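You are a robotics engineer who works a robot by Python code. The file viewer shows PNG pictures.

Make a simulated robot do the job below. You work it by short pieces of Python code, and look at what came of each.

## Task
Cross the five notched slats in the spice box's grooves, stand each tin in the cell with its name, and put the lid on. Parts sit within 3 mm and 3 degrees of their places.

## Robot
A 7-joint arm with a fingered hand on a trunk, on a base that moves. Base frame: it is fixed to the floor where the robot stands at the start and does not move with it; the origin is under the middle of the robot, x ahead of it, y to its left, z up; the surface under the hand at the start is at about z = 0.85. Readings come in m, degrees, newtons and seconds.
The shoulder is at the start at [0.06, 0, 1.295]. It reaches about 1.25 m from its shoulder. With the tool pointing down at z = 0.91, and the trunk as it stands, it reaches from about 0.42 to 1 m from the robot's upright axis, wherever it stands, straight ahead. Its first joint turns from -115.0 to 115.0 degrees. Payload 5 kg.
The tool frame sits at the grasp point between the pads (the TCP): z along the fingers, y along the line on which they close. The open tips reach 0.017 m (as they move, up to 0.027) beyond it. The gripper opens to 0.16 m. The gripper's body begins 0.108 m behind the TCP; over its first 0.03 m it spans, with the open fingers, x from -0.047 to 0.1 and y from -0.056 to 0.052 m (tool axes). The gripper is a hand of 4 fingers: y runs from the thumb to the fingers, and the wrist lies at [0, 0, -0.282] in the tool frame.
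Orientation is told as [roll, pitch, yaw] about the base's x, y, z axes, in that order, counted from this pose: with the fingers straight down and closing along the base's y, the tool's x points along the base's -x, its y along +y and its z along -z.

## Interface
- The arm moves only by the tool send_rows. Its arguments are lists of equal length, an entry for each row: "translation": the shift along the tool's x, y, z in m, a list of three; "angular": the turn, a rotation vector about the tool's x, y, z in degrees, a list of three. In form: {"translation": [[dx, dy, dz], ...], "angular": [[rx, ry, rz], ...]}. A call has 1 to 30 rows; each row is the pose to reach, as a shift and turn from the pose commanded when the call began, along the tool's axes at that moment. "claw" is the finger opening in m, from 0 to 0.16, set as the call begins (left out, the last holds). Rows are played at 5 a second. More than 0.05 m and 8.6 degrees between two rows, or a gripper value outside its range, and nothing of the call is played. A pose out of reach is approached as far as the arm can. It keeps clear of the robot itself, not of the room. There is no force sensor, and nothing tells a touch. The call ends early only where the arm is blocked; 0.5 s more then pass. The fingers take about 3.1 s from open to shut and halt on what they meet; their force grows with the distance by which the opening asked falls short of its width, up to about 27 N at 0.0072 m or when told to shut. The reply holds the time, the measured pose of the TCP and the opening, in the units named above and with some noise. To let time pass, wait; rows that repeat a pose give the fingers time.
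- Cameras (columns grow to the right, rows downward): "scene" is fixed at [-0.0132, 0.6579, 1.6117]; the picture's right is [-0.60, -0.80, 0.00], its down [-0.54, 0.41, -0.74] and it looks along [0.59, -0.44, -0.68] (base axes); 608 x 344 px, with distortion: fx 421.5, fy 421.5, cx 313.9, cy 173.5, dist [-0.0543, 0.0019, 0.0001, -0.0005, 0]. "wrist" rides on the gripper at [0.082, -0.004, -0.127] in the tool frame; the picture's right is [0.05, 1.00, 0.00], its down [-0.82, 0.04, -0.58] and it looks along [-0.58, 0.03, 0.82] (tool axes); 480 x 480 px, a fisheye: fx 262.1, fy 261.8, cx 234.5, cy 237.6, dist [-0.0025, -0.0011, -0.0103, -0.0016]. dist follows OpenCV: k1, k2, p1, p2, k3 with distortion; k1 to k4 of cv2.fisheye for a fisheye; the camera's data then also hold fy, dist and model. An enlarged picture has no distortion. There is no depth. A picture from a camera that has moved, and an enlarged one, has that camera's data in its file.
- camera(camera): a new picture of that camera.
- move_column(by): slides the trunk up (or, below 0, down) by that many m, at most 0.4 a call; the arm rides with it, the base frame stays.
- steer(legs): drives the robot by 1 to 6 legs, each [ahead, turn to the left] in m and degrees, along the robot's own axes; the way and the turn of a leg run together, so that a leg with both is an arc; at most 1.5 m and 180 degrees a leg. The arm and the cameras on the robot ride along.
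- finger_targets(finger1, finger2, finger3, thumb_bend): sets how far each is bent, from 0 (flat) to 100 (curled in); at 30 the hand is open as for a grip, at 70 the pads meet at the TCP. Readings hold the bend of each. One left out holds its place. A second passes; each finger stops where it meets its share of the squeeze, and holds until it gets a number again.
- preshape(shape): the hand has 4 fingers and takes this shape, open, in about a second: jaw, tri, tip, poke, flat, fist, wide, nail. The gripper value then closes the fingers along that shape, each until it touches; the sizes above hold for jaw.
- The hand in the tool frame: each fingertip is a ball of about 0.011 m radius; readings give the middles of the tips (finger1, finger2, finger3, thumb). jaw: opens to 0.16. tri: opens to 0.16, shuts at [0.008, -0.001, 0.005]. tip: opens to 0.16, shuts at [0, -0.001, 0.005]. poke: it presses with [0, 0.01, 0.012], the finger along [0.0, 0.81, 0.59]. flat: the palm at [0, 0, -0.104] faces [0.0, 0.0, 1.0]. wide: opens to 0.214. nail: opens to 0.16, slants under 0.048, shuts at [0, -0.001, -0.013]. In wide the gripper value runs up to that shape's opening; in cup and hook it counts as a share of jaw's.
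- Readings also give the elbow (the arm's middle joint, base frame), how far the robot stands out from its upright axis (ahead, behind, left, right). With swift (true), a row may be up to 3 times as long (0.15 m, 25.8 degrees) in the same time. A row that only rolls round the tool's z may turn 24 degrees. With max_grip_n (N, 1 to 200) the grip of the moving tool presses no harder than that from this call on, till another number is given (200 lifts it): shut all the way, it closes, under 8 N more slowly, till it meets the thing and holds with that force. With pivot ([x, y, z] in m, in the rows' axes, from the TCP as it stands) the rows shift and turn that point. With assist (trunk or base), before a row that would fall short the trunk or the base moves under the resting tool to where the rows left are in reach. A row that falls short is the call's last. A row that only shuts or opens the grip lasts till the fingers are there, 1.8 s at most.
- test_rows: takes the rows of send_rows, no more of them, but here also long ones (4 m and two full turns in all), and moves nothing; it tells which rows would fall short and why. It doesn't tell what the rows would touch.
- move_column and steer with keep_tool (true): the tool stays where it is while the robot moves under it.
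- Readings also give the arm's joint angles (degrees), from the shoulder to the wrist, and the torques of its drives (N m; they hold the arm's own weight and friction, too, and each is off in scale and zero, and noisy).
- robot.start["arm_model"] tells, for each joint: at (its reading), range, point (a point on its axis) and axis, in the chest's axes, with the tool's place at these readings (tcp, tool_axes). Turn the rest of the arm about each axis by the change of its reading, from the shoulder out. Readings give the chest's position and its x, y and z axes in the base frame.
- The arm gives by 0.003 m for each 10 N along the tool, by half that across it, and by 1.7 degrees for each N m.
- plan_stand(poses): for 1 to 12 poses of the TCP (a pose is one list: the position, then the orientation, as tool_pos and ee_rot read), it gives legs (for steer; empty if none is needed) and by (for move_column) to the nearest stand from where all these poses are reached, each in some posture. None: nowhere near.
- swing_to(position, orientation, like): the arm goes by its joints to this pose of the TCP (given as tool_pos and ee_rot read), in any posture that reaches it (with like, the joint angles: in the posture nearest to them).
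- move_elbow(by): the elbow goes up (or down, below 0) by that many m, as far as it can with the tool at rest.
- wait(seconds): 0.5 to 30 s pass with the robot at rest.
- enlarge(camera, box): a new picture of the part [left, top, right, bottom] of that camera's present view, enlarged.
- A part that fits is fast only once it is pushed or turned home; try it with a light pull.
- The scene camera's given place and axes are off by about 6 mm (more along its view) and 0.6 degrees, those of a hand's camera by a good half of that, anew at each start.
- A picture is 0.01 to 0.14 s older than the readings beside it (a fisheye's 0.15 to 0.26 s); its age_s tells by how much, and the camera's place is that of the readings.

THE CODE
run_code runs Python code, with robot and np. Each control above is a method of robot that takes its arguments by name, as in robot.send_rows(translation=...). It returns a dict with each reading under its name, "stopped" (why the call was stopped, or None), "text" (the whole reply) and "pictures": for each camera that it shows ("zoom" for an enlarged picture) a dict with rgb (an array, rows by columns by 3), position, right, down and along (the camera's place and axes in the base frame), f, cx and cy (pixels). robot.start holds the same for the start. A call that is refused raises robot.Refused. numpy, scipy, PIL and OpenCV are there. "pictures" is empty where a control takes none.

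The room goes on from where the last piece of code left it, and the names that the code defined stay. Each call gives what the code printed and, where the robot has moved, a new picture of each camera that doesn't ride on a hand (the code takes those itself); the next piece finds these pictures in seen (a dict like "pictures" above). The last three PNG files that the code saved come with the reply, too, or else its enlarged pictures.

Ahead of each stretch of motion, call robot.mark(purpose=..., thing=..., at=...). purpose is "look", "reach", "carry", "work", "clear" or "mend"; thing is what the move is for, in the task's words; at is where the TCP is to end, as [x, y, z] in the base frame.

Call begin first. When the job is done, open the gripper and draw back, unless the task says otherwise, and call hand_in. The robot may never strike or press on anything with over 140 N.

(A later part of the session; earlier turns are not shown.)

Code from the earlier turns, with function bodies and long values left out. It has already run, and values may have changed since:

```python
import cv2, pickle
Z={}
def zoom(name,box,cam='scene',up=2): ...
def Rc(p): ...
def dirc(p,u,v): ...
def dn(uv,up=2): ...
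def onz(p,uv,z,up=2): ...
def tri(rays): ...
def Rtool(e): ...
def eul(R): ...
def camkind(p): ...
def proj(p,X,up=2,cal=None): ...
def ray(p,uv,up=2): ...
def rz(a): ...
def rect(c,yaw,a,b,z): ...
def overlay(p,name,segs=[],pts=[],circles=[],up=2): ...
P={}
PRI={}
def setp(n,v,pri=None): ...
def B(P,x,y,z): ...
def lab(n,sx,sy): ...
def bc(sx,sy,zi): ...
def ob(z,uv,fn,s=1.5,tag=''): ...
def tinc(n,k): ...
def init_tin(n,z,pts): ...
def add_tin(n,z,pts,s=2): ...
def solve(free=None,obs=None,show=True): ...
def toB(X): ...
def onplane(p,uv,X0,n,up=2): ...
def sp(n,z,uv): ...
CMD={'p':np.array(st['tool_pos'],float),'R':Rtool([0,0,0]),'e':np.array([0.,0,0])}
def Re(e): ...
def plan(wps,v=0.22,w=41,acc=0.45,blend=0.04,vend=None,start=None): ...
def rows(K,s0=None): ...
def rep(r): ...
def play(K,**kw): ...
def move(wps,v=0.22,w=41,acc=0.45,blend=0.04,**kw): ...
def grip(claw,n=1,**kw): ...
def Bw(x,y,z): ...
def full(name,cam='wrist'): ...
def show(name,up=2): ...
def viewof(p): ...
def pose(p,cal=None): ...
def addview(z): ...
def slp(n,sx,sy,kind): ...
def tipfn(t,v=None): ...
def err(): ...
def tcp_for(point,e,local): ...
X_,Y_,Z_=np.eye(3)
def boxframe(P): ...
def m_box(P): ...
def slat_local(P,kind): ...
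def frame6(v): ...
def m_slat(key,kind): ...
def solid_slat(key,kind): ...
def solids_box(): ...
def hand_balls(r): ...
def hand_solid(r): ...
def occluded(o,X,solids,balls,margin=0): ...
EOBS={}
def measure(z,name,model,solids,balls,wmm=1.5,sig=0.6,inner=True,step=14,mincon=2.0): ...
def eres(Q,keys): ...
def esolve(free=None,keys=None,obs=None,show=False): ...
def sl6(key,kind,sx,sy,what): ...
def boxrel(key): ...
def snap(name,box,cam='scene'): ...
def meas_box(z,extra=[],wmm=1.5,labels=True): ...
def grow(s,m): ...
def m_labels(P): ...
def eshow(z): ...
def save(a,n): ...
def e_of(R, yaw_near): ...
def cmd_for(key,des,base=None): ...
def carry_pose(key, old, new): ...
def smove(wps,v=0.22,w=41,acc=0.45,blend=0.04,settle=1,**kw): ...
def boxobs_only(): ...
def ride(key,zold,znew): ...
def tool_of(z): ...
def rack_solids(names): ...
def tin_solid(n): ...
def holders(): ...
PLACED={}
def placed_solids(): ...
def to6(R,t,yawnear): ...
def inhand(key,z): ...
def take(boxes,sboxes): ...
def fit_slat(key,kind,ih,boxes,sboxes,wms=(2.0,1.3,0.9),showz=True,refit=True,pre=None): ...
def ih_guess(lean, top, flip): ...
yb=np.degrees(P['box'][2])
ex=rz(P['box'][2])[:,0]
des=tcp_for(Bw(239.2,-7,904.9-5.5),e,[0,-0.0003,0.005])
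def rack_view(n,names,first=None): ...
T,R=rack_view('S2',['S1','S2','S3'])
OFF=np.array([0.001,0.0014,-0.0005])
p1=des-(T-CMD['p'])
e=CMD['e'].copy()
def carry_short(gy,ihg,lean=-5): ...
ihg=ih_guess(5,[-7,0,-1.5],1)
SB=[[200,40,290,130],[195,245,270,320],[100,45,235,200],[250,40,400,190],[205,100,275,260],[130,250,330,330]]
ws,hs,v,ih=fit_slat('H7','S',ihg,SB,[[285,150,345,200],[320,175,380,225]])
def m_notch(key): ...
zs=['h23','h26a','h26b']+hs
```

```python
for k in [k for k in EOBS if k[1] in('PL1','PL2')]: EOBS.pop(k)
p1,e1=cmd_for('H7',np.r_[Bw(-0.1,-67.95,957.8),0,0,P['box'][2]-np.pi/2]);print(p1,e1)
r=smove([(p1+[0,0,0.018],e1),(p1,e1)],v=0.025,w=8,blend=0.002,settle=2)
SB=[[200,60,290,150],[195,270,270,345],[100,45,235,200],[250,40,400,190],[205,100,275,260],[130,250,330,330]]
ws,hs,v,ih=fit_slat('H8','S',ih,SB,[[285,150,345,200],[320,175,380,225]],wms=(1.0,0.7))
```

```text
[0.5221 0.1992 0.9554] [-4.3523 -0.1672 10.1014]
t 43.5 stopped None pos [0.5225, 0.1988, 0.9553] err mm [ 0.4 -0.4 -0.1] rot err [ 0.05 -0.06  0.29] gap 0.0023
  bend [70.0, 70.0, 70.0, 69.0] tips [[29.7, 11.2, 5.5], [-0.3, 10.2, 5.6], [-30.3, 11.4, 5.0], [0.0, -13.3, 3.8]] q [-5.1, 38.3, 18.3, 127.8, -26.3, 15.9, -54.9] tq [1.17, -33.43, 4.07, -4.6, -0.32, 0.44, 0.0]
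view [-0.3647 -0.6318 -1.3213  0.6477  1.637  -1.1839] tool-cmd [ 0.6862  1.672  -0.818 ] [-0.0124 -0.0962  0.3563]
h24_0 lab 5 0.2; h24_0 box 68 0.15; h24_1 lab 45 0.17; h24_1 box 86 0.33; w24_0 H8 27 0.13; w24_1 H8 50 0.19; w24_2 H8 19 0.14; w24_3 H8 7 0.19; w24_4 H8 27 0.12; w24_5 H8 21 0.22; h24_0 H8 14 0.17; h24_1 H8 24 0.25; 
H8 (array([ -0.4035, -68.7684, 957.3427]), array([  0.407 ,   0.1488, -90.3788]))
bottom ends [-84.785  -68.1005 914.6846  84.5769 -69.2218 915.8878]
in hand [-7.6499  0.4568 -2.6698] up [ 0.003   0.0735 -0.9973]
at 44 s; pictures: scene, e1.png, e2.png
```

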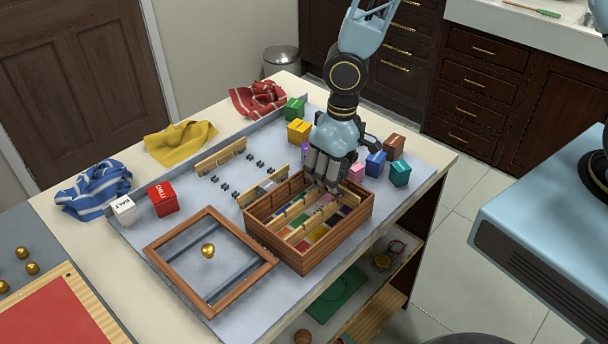

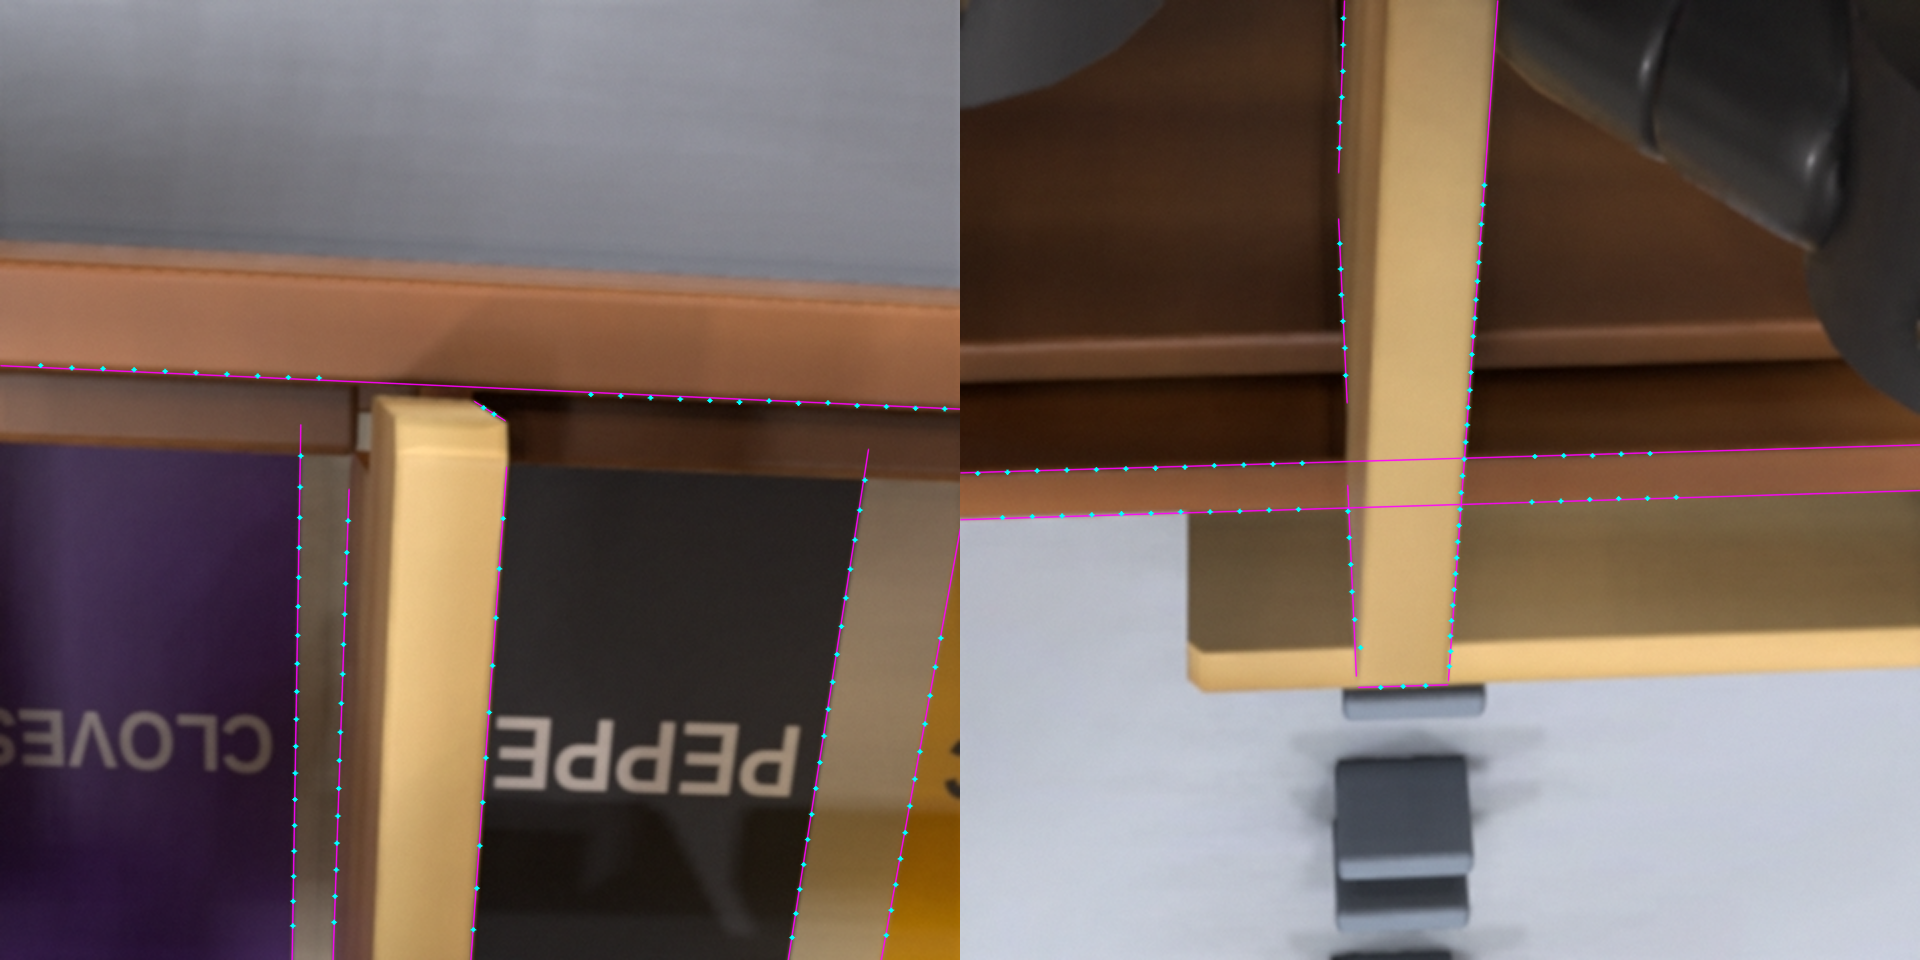

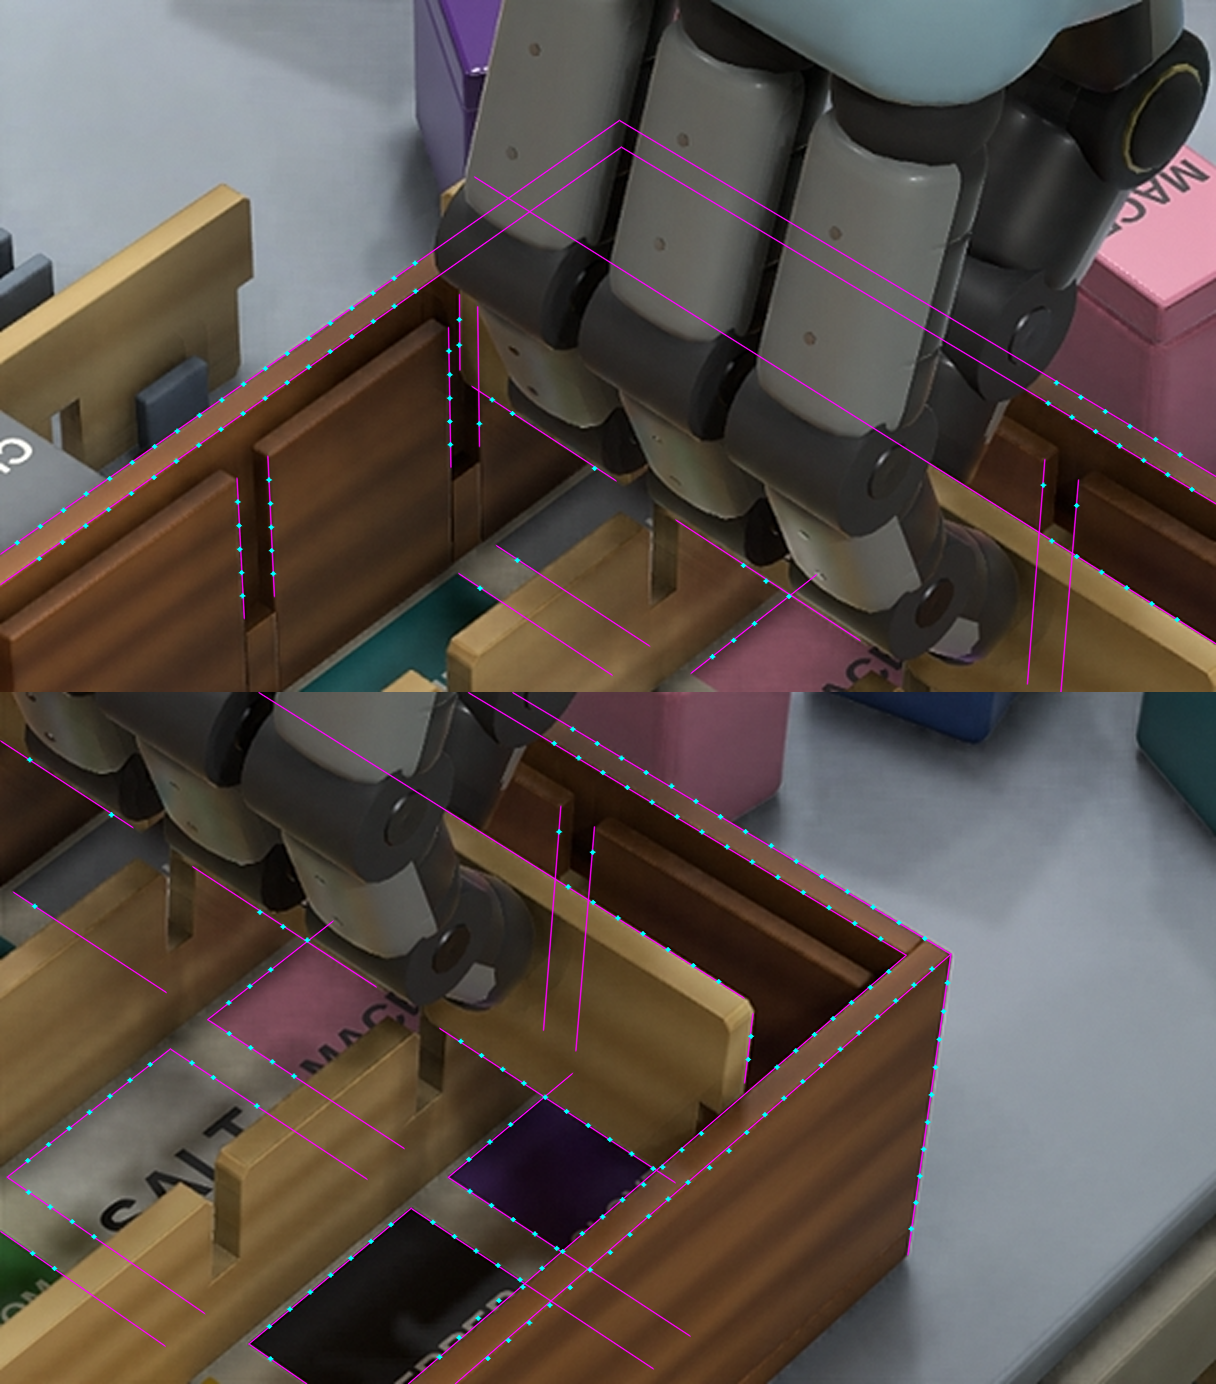

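```python
p1,e1=cmd_for('H8',np.r_[Bw(-0.2,-67.95,952.7),0,0,P['box'][2]-np.pi/2]);e1[1]=CMD['e'][1]+0.5*(e1[1]-CMD['e'][1]);print(p1,e1)
K=np.array([np.r_[p1+[0,0,d],e1] for d in [0.004,0.002,0,0,0]]);r=play(K)
ws,hs,v,ih=fit_slat('H9','S',ih,SB,[[285,150,345,200],[320,175,380,225]],wms=(0.8,0.6))
```

```text
[0.5222 0.2    0.9509] [-4.2048  0.0368 10.4649]
t 44.6 stopped None pos [0.5226, 0.2017, 0.9494] err mm [ 0.4  1.7 -1.5] rot err [-0.09 -0.25  0.15] gap 0.0023
  bend [70.0, 70.0, 70.0, 69.0] tips [[29.7, 11.2, 5.5], [-0.3, 10.2, 5.6], [-30.3, 11.4, 5.0], [0.0, -13.3, 3.8]] q [-5.5, 38.9, 18.1, 127.5, -26.7, 15.6, -55.0] tq [0.2, -33.89, 5.25, -5.57, -0.16, 0.27, 0.03]
view [-1.3552 -0.4295  0.1108  0.6322  2.1104 -0.7527] tool-cmd [ 1.1014  1.5702 -0.4605] [-0.2241 -0.311   0.1861]
h25_0 lab 5 0.19; h25_0 box 63 0.16; h25_1 lab 44 0.16; h25_1 box 86 0.36; w25_0 H9 27 0.19; w25_1 H9 52 0.17; w25_2 H9 18 0.13; w25_3 H9 7 0.1; w25_4 H9 26 0.15; w25_5 H9 24 0.2; h25_0 H9 11 0.14; h25_1 H9 19 0.12; 
H9 (array([  0.2026, -68.0414, 952.6725]), array([  0.7378,   0.1257, -89.8983]))
bottom ends [-83.9338 -68.0973 909.5279  85.4218 -67.799  911.7087]
in hand [-7.665   0.4992 -2.2109] up [ 0.0083  0.075  -0.9971]
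at 45 s; pictures: scene, e1.png, e2.png
```

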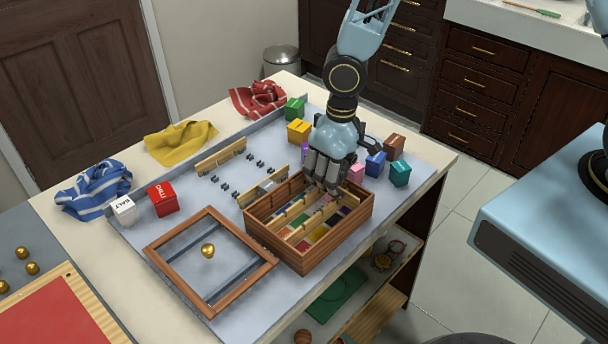

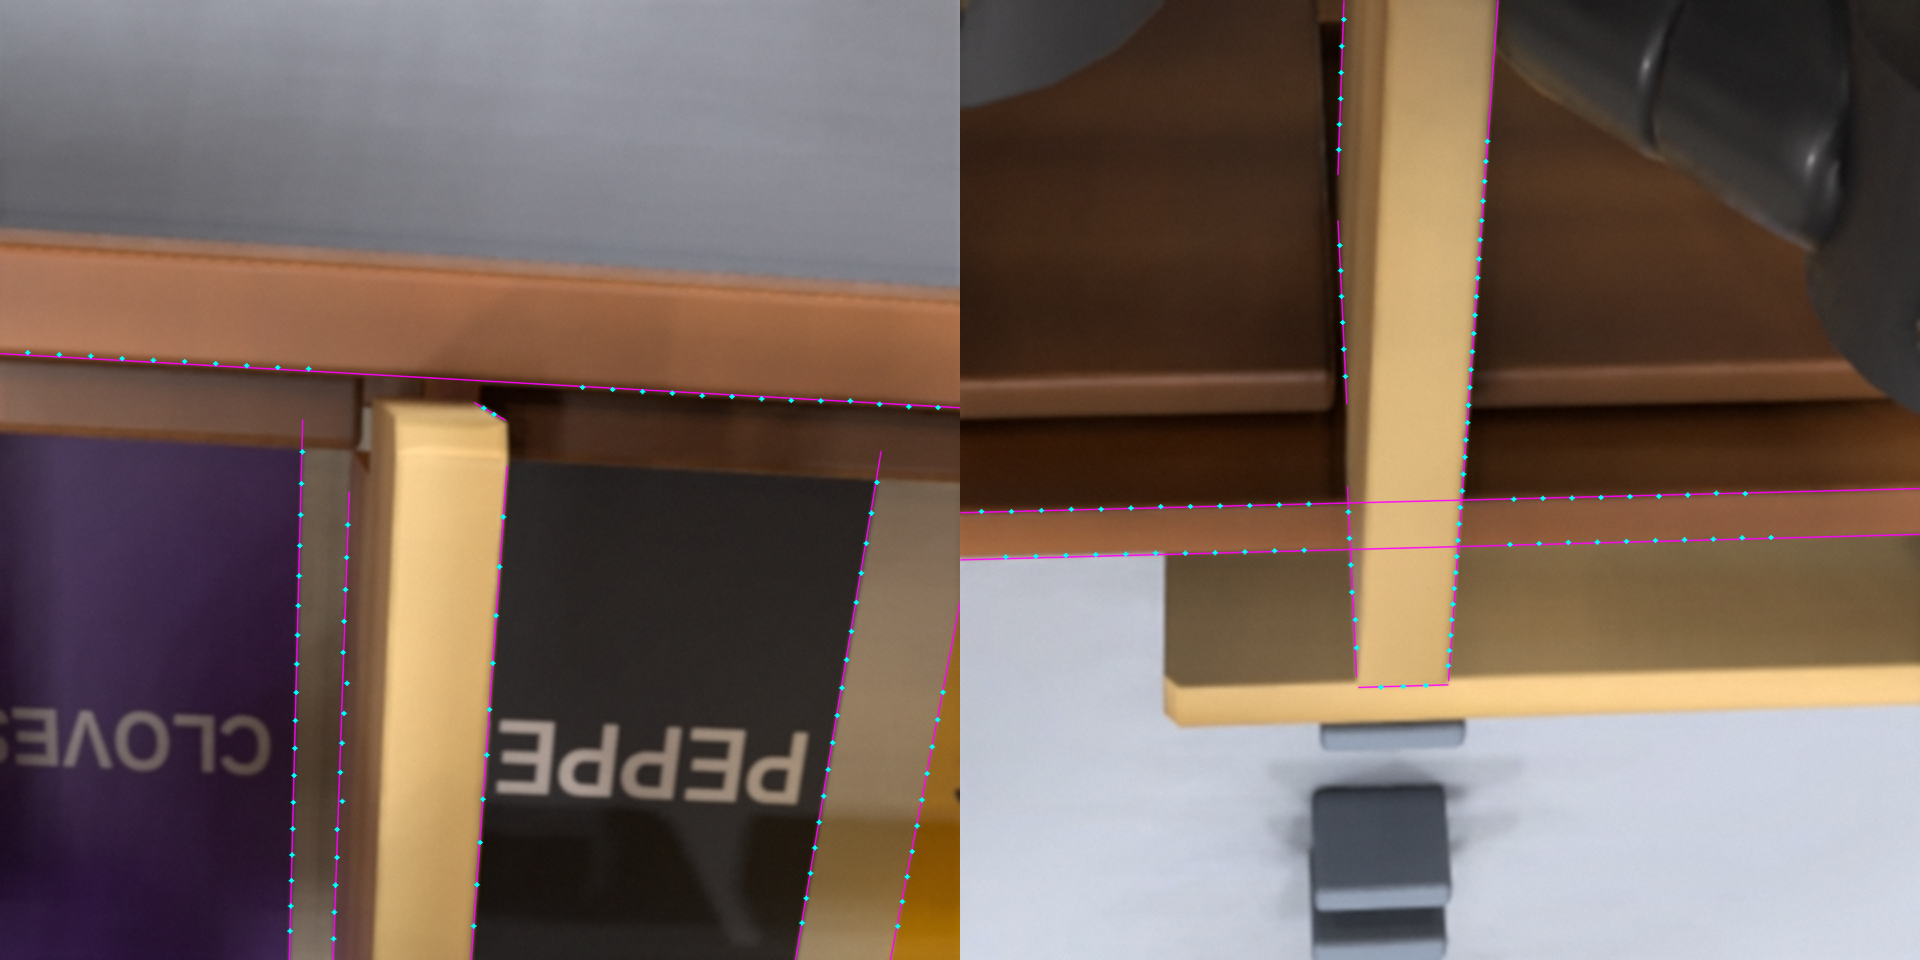

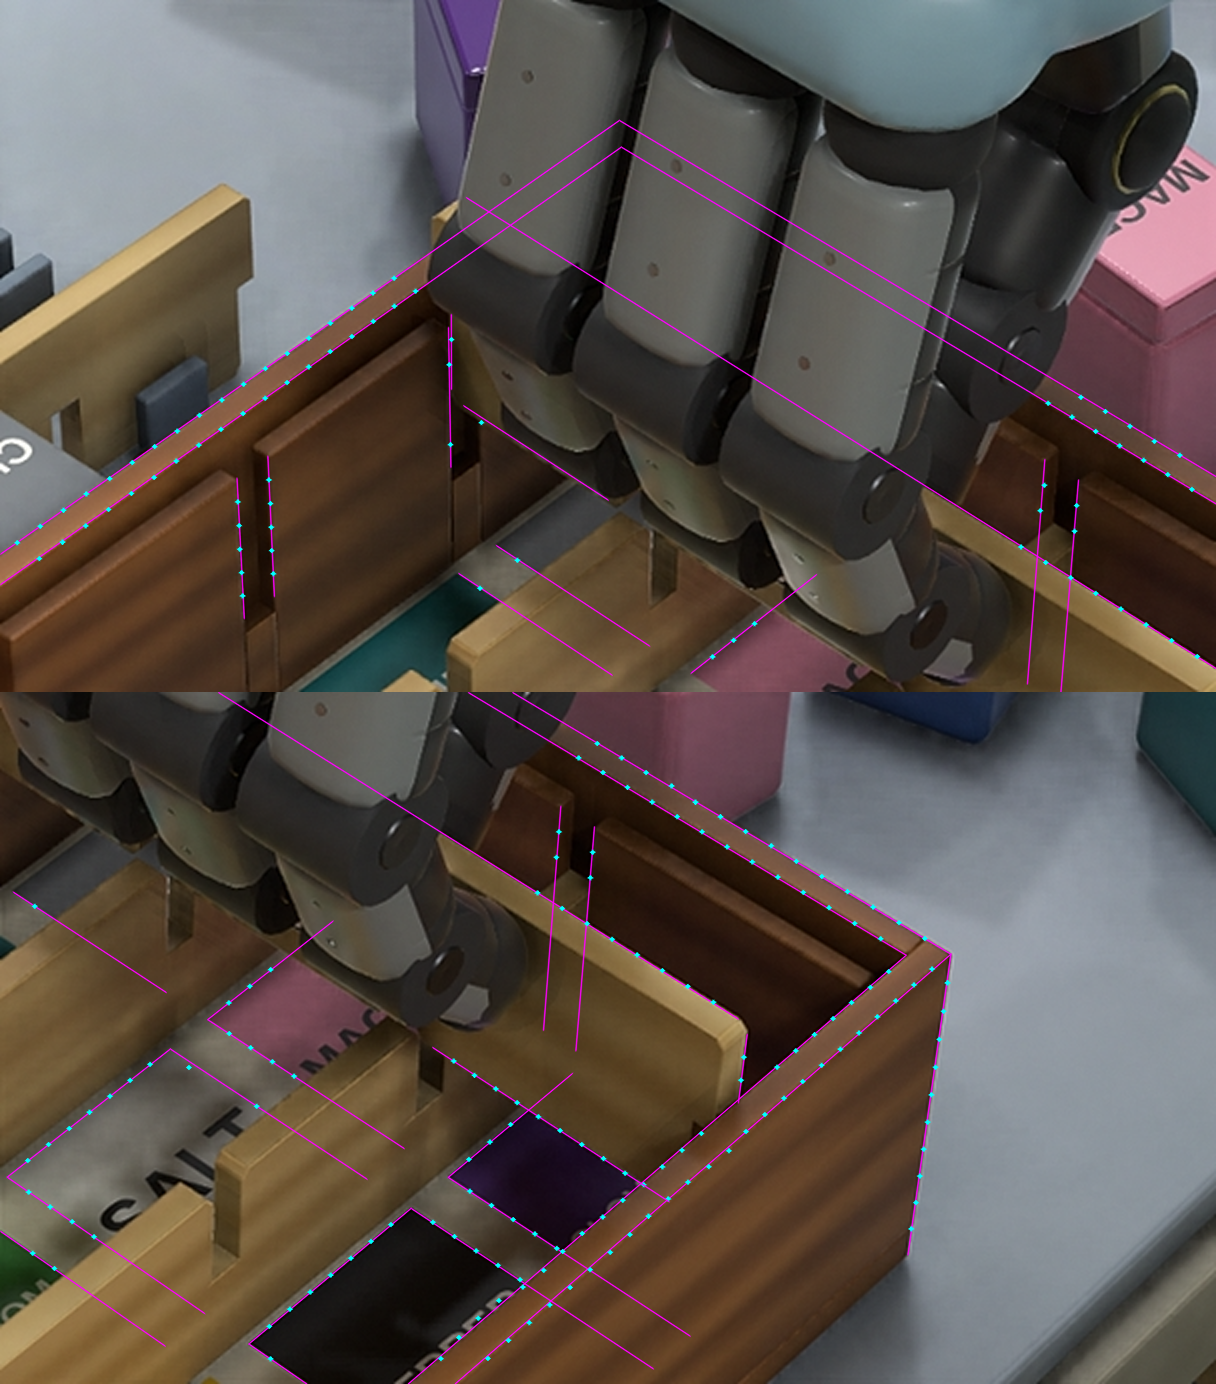

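```python
def forget(zs):
    for k in [k for k in EOBS if k[0] in zs]: EOBS.pop(k)
p1=CMD['p']-[0,0,0.023]-ex*0.0002;e1=CMD['e'].copy()
r=smove([(p1,e1)],v=0.025,acc=0.15,settle=1)
snap('w27a',[200,60,290,150],'wrist');snap('w27b',[195,270,270,345],'wrist');snap('h27',[285,160,380,225])
save(np.hstack([cv2.resize(Z[z]['rgb'],None,fx=2,fy=2) for z in ['w27a','w27b']]),'e1');show('h27')
```

```text
t 46.2 stopped None pos [0.5215, 0.2003, 0.9271] err mm [-0.5  0.4 -0.8] rot err [-0.09 -0.25  0.15] gap 0.0023
  bend [70.0, 70.0, 70.0, 69.0] tips [[29.7, 11.2, 5.5], [-0.3, 10.2, 5.6], [-30.3, 11.4, 5.0], [0.0, -13.3, 3.8]] q [-7.3, 41.3, 15.8, 127.2, -27.7, 13.2, -54.1] tq [-0.03, -34.56, 4.91, -4.69, -0.34, 0.34, -0.06]
at 46 s; pictures: scene, e1.png, h27.png
```

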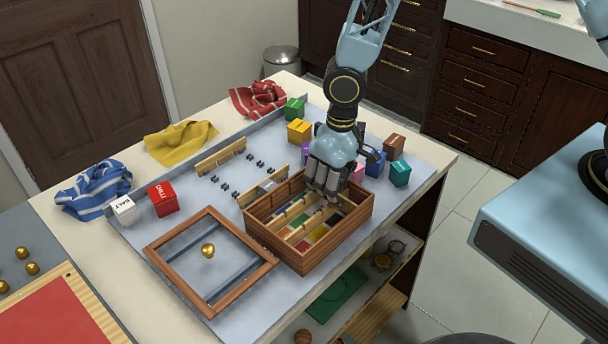

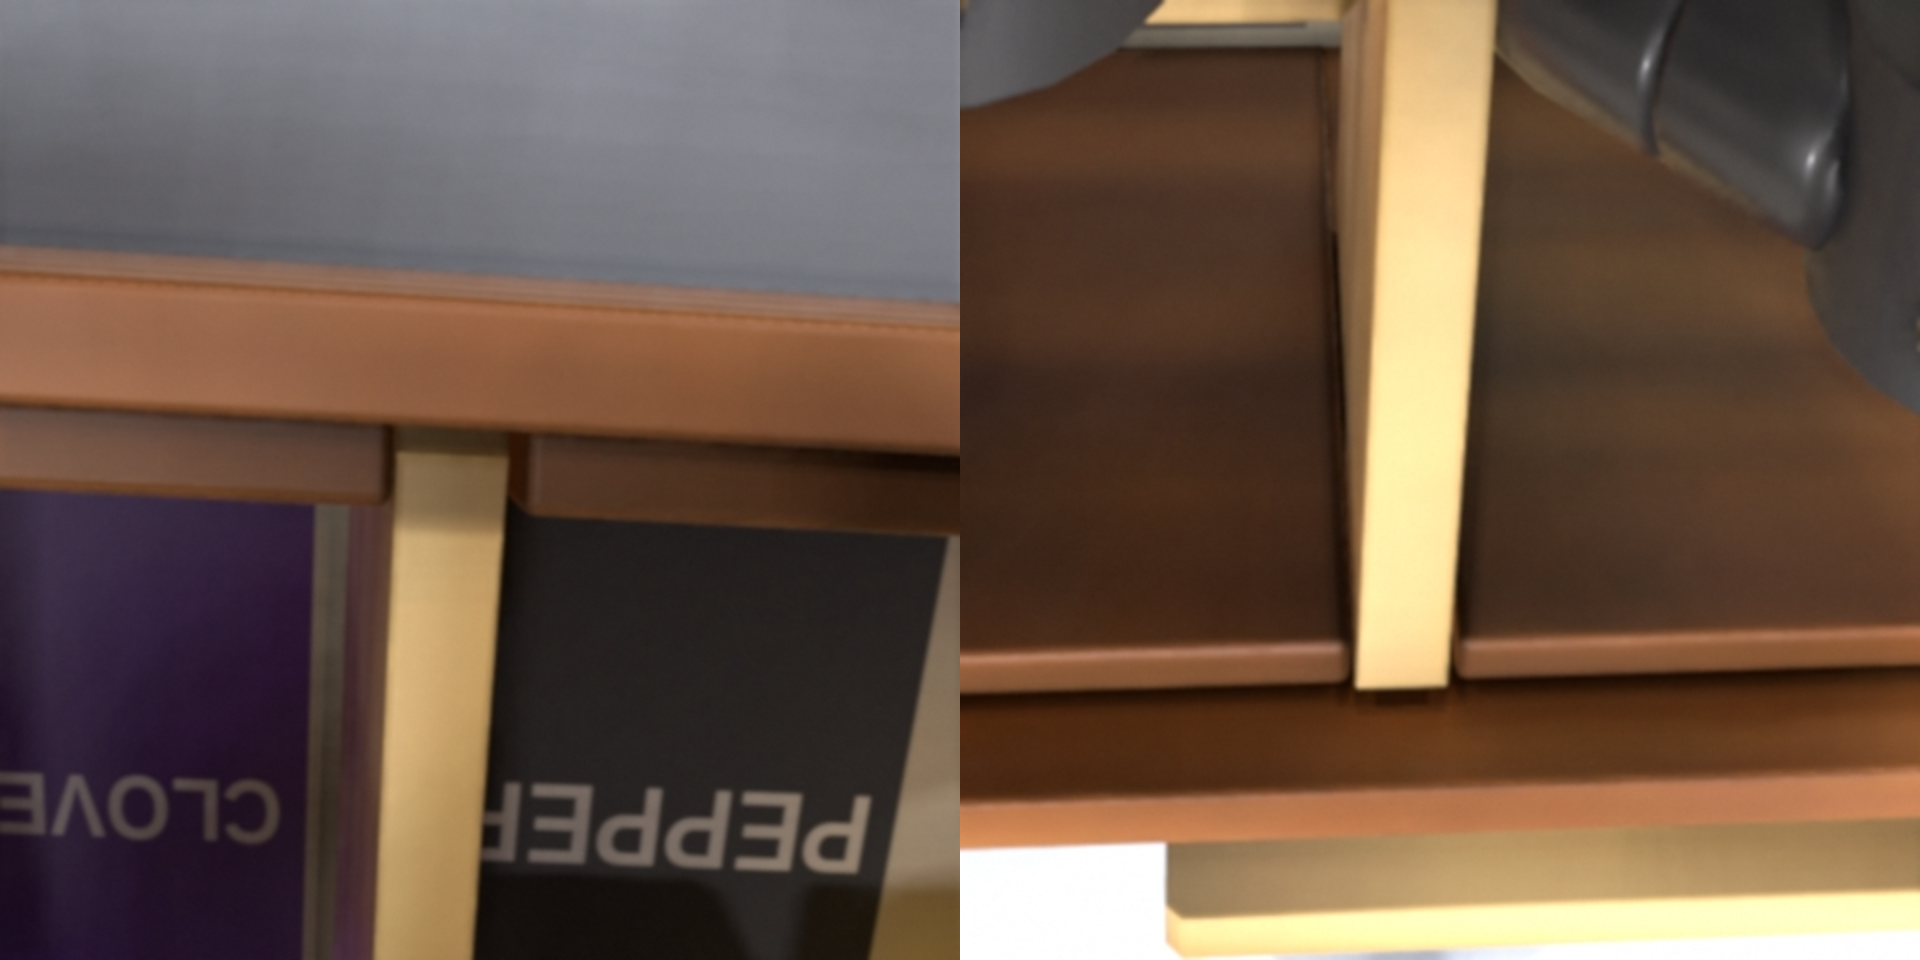

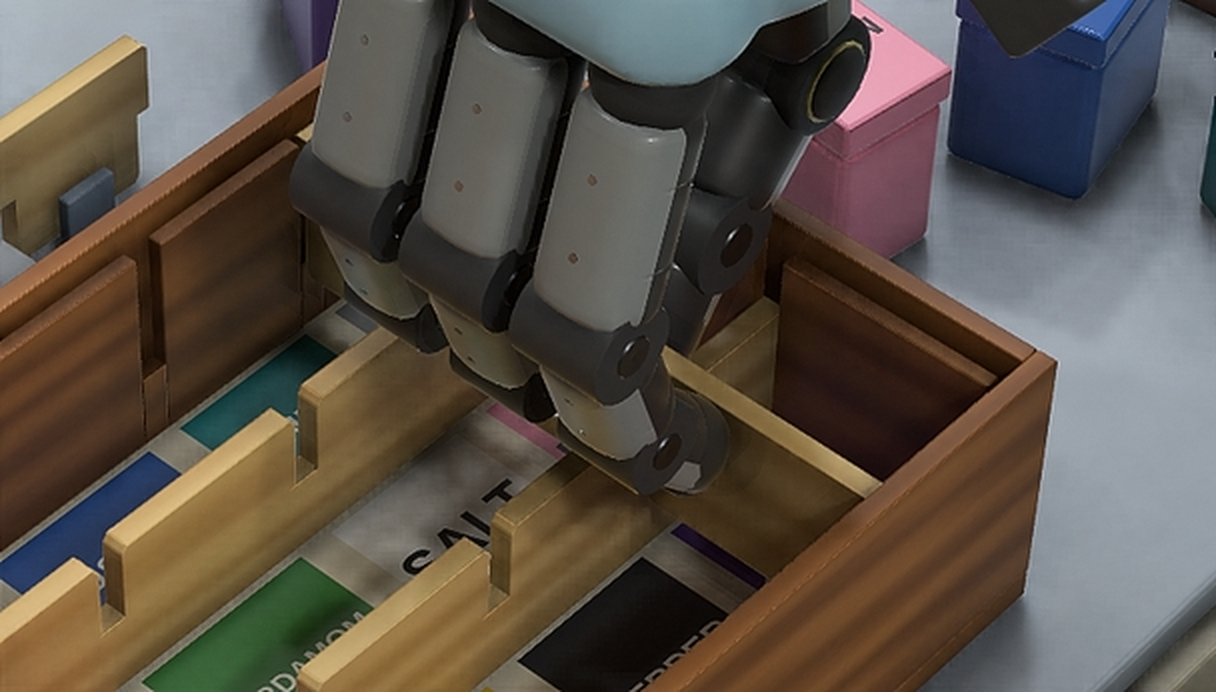

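```python
robot.mark(purpose='clear',thing='short notched slat',at=list(map(float,CMD['p']+[0,0,0.05])))
r=grip(0.0115,1)
snap('w28a',[200,60,290,150],'wrist');snap('w28b',[195,250,270,345],'wrist');snap('h28',[285,160,380,225])
save(np.hstack([cv2.resize(Z[z]['rgb'],None,fx=1.5,fy=1.5) for z in ['w28a','w28b']]),'e1');show('h28')
```

```text
t 47.5 stopped None pos [0.5215, 0.2001, 0.9275] err mm [-0.5  0.2 -0.4] rot err [-0.09 -0.25  0.15] gap 0.0107
  bend [67.0, 68.0, 68.0, 67.0] tips [[30.0, 16.1, 6.3], [-0.1, 16.5, 6.9], [-30.4, 14.8, 5.9], [-0.1, -18.2, 4.1]] q [-7.3, 41.3, 15.8, 127.2, -27.7, 13.2, -54.1] tq [0.09, -34.64, 4.88, -5.07, -0.15, 0.28, -0.09]
at 48 s; pictures: scene, e1.png, h28.png
```

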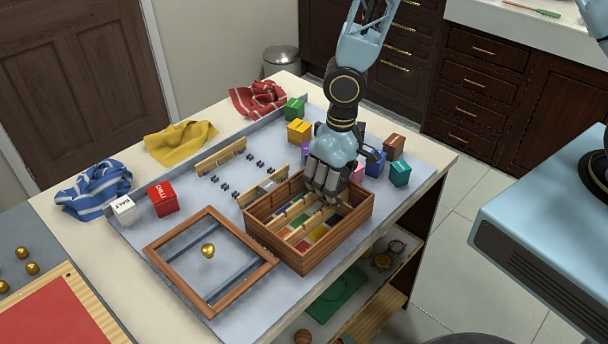

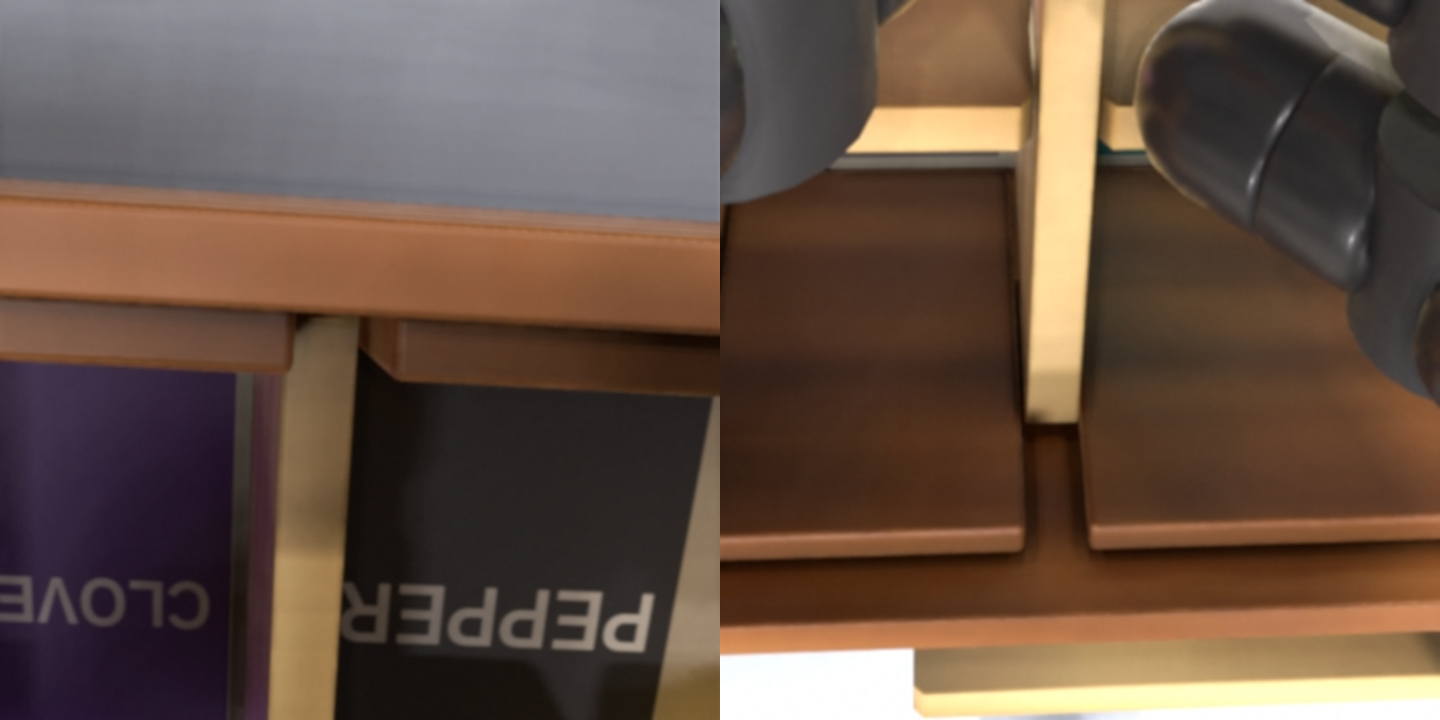

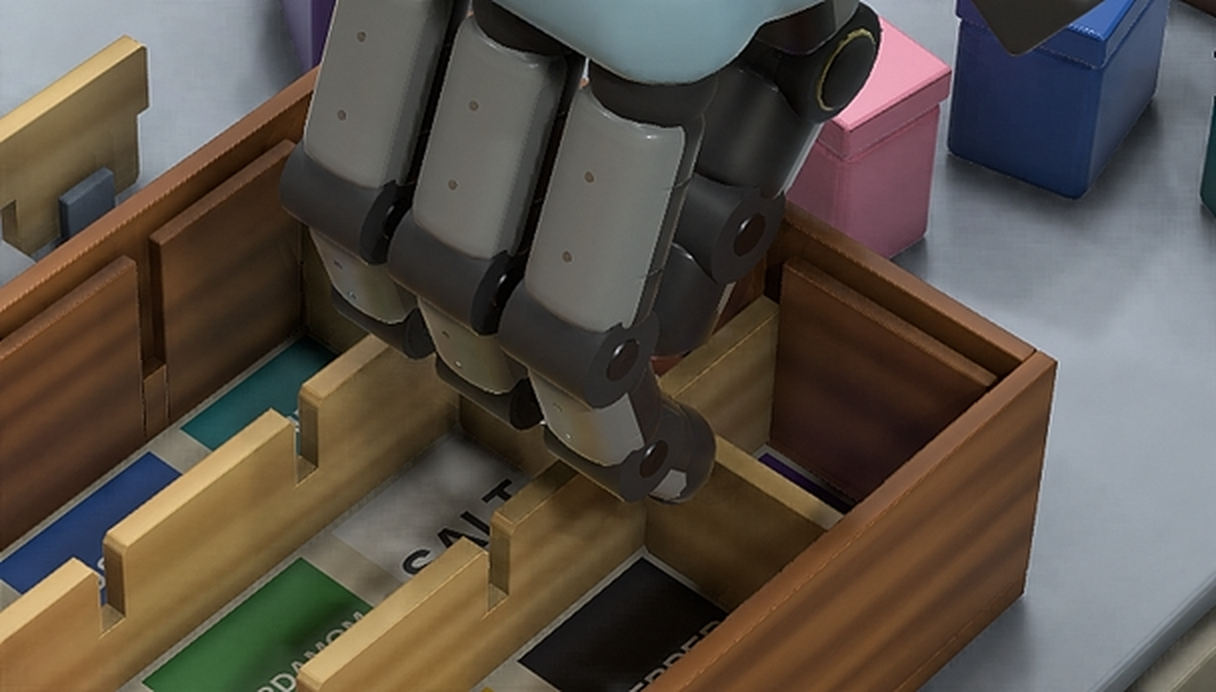

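```python
P['PS1']=np.r_[Bw(0,-68,913.2),0,0,P['box'][2]-np.pi/2];PLACED['PS1']='S'
e=np.array([-4,0,yb-90.])
des=tcp_for(Bw(323.2,7,904.9-5.0),e,[0,-0.0003,0.005])
robot.mark(purpose='reach',thing='short notched slat',at=list(map(float,des)))
p0=CMD['p'].copy()
r=smove([([p0[0],p0[1],0.985],CMD['e']),([des[0],des[1],0.975],e),(des+[0,0,0.028]-OFF,e)],v=0.22,blend=[(0.03,0.06),(0.06,0.035)],settle=2)
T,R=rack_view('S3',['S1','S3'])
print((des+[0,0,0.028]-T)*1000)
zoom('h29',[238,155,380,240])
```

```text
t 51.3 stopped None pos [0.8347, 0.3334, 0.9337] err mm [0.5 0.1 0.3] rot err [ 0.1  -0.11  0.17] gap 0.0108
  bend [67.0, 67.0, 67.0, 67.0] tips [[30.0, 16.1, 6.3], [-0.1, 16.5, 6.9], [-30.1, 16.9, 6.4], [-0.1, -18.2, 4.1]] q [-25.3, 61.2, -2.9, 72.0, 2.2, 43.1, 12.2] tq [0.22, -51.54, 1.11, -12.04, -0.18, 0.19, -0.13]
view [ -2.9172   1.7773   2.2112   7.4628 -18.0761  -2.319 ] tool-cmd [-0.2486  3.0811  2.3601] [-1.071   0.0487  0.2567]
[ 1.2486 -1.6811 -2.8601]
h29 (346, 608, 3) 1708.0 323.7 75.1 4.05 times; it has an f, cx and cy of its own
at 51 s; pictures: scene, e1.png, h29.png
```

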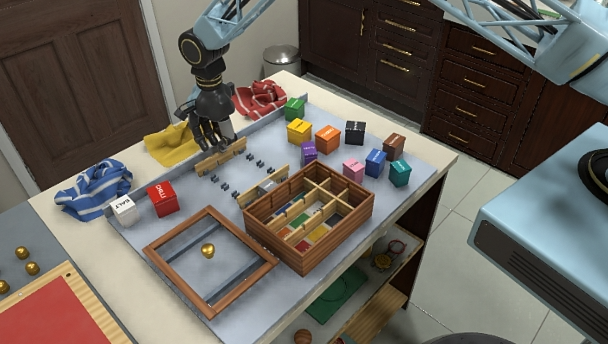

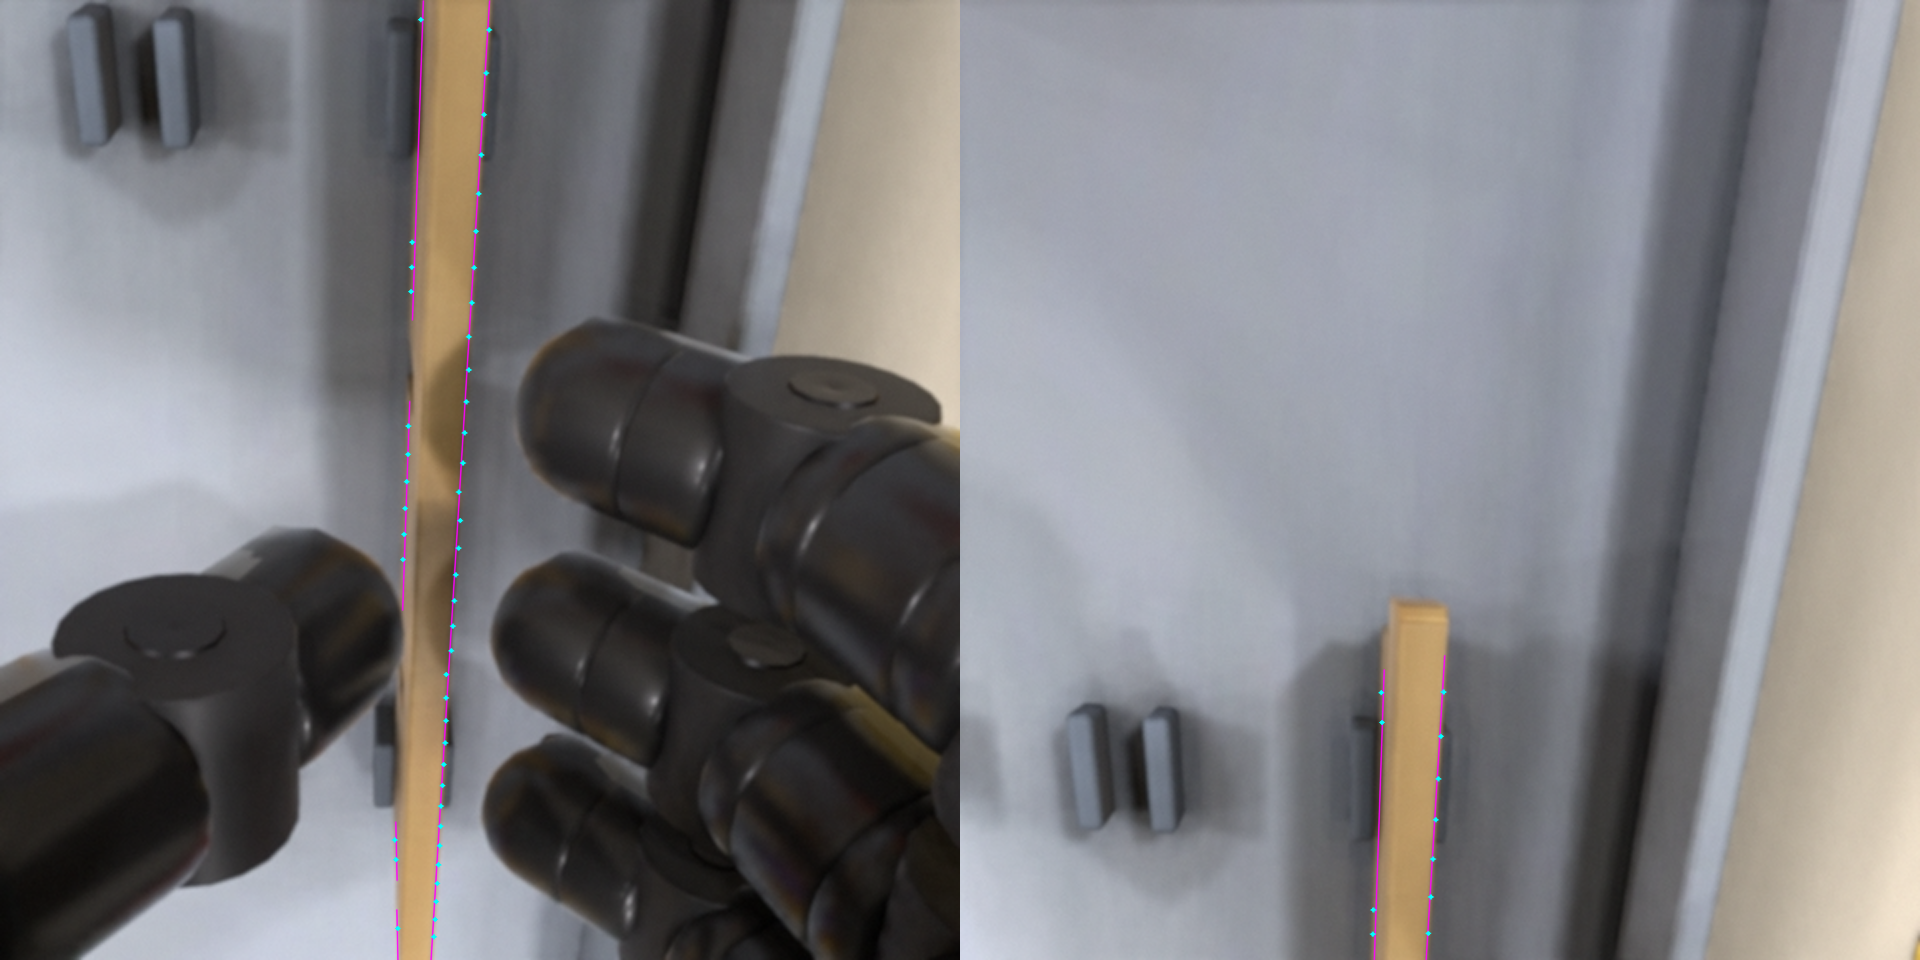

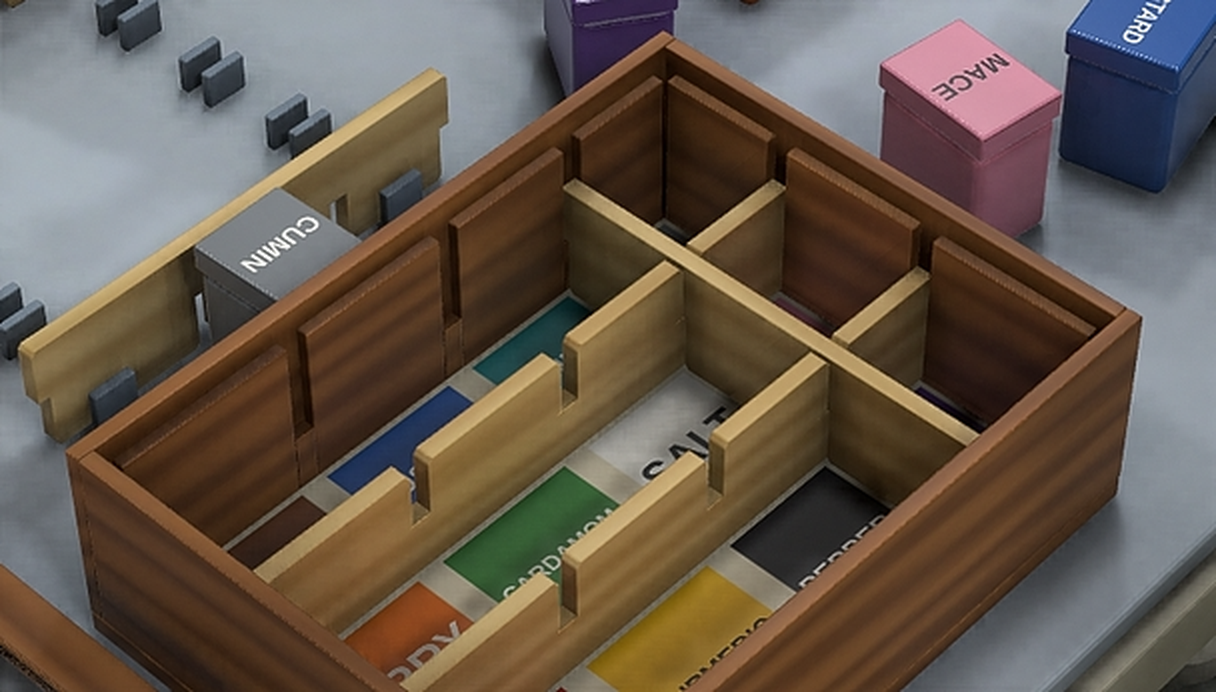

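```python
p1=CMD['p']-[0,0,0.0272];e=CMD['e'].copy()
r=smove([(p1,e)],v=0.06,settle=0)
r=grip(0.0,1,max_grip_n=15)
snap('w30',[150,130,330,310],'wrist')
assert 0.0008<r['finger_gap']<0.005
OFF=np.array([0.001,0.002,-0.0007])
ihg=ih_guess(4.5,[-7,0.2,-1.5],1)
r=carry_short(-16,ihg,lean=-4.5)
SB=[[200,60,290,150],[195,270,270,345],[100,45,235,200],[250,40,400,190],[205,100,275,260],[130,250,330,330]]
ws,hs,v,ih=fit_slat('H10','S',ihg,SB,[[268,160,330,210],[305,190,365,240]])
```

```text
t 52.4 stopped None pos [0.8347, 0.332, 0.9053] err mm [ 0.5 -1.3 -0.9] rot err [ 0.1  -0.11  0.17] gap 0.0108
  bend [67.0, 67.0, 67.0, 67.0] tips [[30.0, 16.1, 6.3], [-0.1, 16.5, 6.9], [-30.1, 16.9, 6.4], [-0.1, -18.2, 4.1]] q [-25.2, 63.4, -2.8, 71.2, 2.3, 41.6, 12.1] tq [0.93, -51.42, 0.78, -11.43, -0.11, 0.19, 0.04]
t 53.9 stopped None pos [0.8345, 0.332, 0.9053] err mm [ 0.3 -1.3 -0.9] rot err [ 0.1  -0.11  0.17] gap 0.0029
  bend [70.0, 70.0, 70.0, 69.0] tips [[29.9, 11.3, 6.1], [0.1, 11.5, 6.0], [-30.2, 10.7, 6.3], [0.9, -12.7, 3.6]] q [-25.2, 63.4, -2.8, 71.2, 2.2, 41.5, 12.1] tq [0.27, -51.28, 0.02, -12.72, -0.23, 0.29, -0.03]
t 57.8 stopped None pos [0.5128, 0.2523, 0.9743] err mm [-0.6  1.3 -0.9] rot err [0.1  0.19 0.2 ] gap 0.0028
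  bend [70.0, 70.0, 70.0, 69.0] tips [[29.9, 11.3, 6.1], [0.1, 11.5, 6.0], [-30.2, 10.7, 6.3], [0.9, -12.7, 3.6]] q [-9.5, 37.0, 20.2, 126.0, -24.0, 19.4, -51.6] tq [0.56, -33.48, 5.38, -6.41, -0.22, 0.31, -0.02]
view [-0.9875 -0.8336  1.0016  0.017   1.6953  0.1882] tool-cmd [ 0.4884  1.6992 -0.5986] [0.1868 0.1872 0.2137]
h27_0 lab 7 0.28; h27_0 box 60 0.23; h27_1 lab 49 0.21; h27_1 box 82 0.32; w27_0 H10 28 0.25; w27_1 H10 48 0.37; w27_2 H10 20 0.15; w27_3 H10 6 0.32; w27_4 H10 29 0.12; w27_5 H10 22 0.22; h27_0 H10 10 0.21; h27_1 H10 20 0.28; 
H10 (array([ -0.5366, -16.0843, 974.9254]), array([ -1.2198,  -0.8979, -90.7344]))
bottom ends [-86.099  -15.6324 934.6851  83.2183 -17.8312 931.0796]
in hand [-7.0184  0.2528 -0.3419] up [-0.0179  0.0906 -0.9957]
at 58 s; pictures: scene, e1.png, e2.png
```

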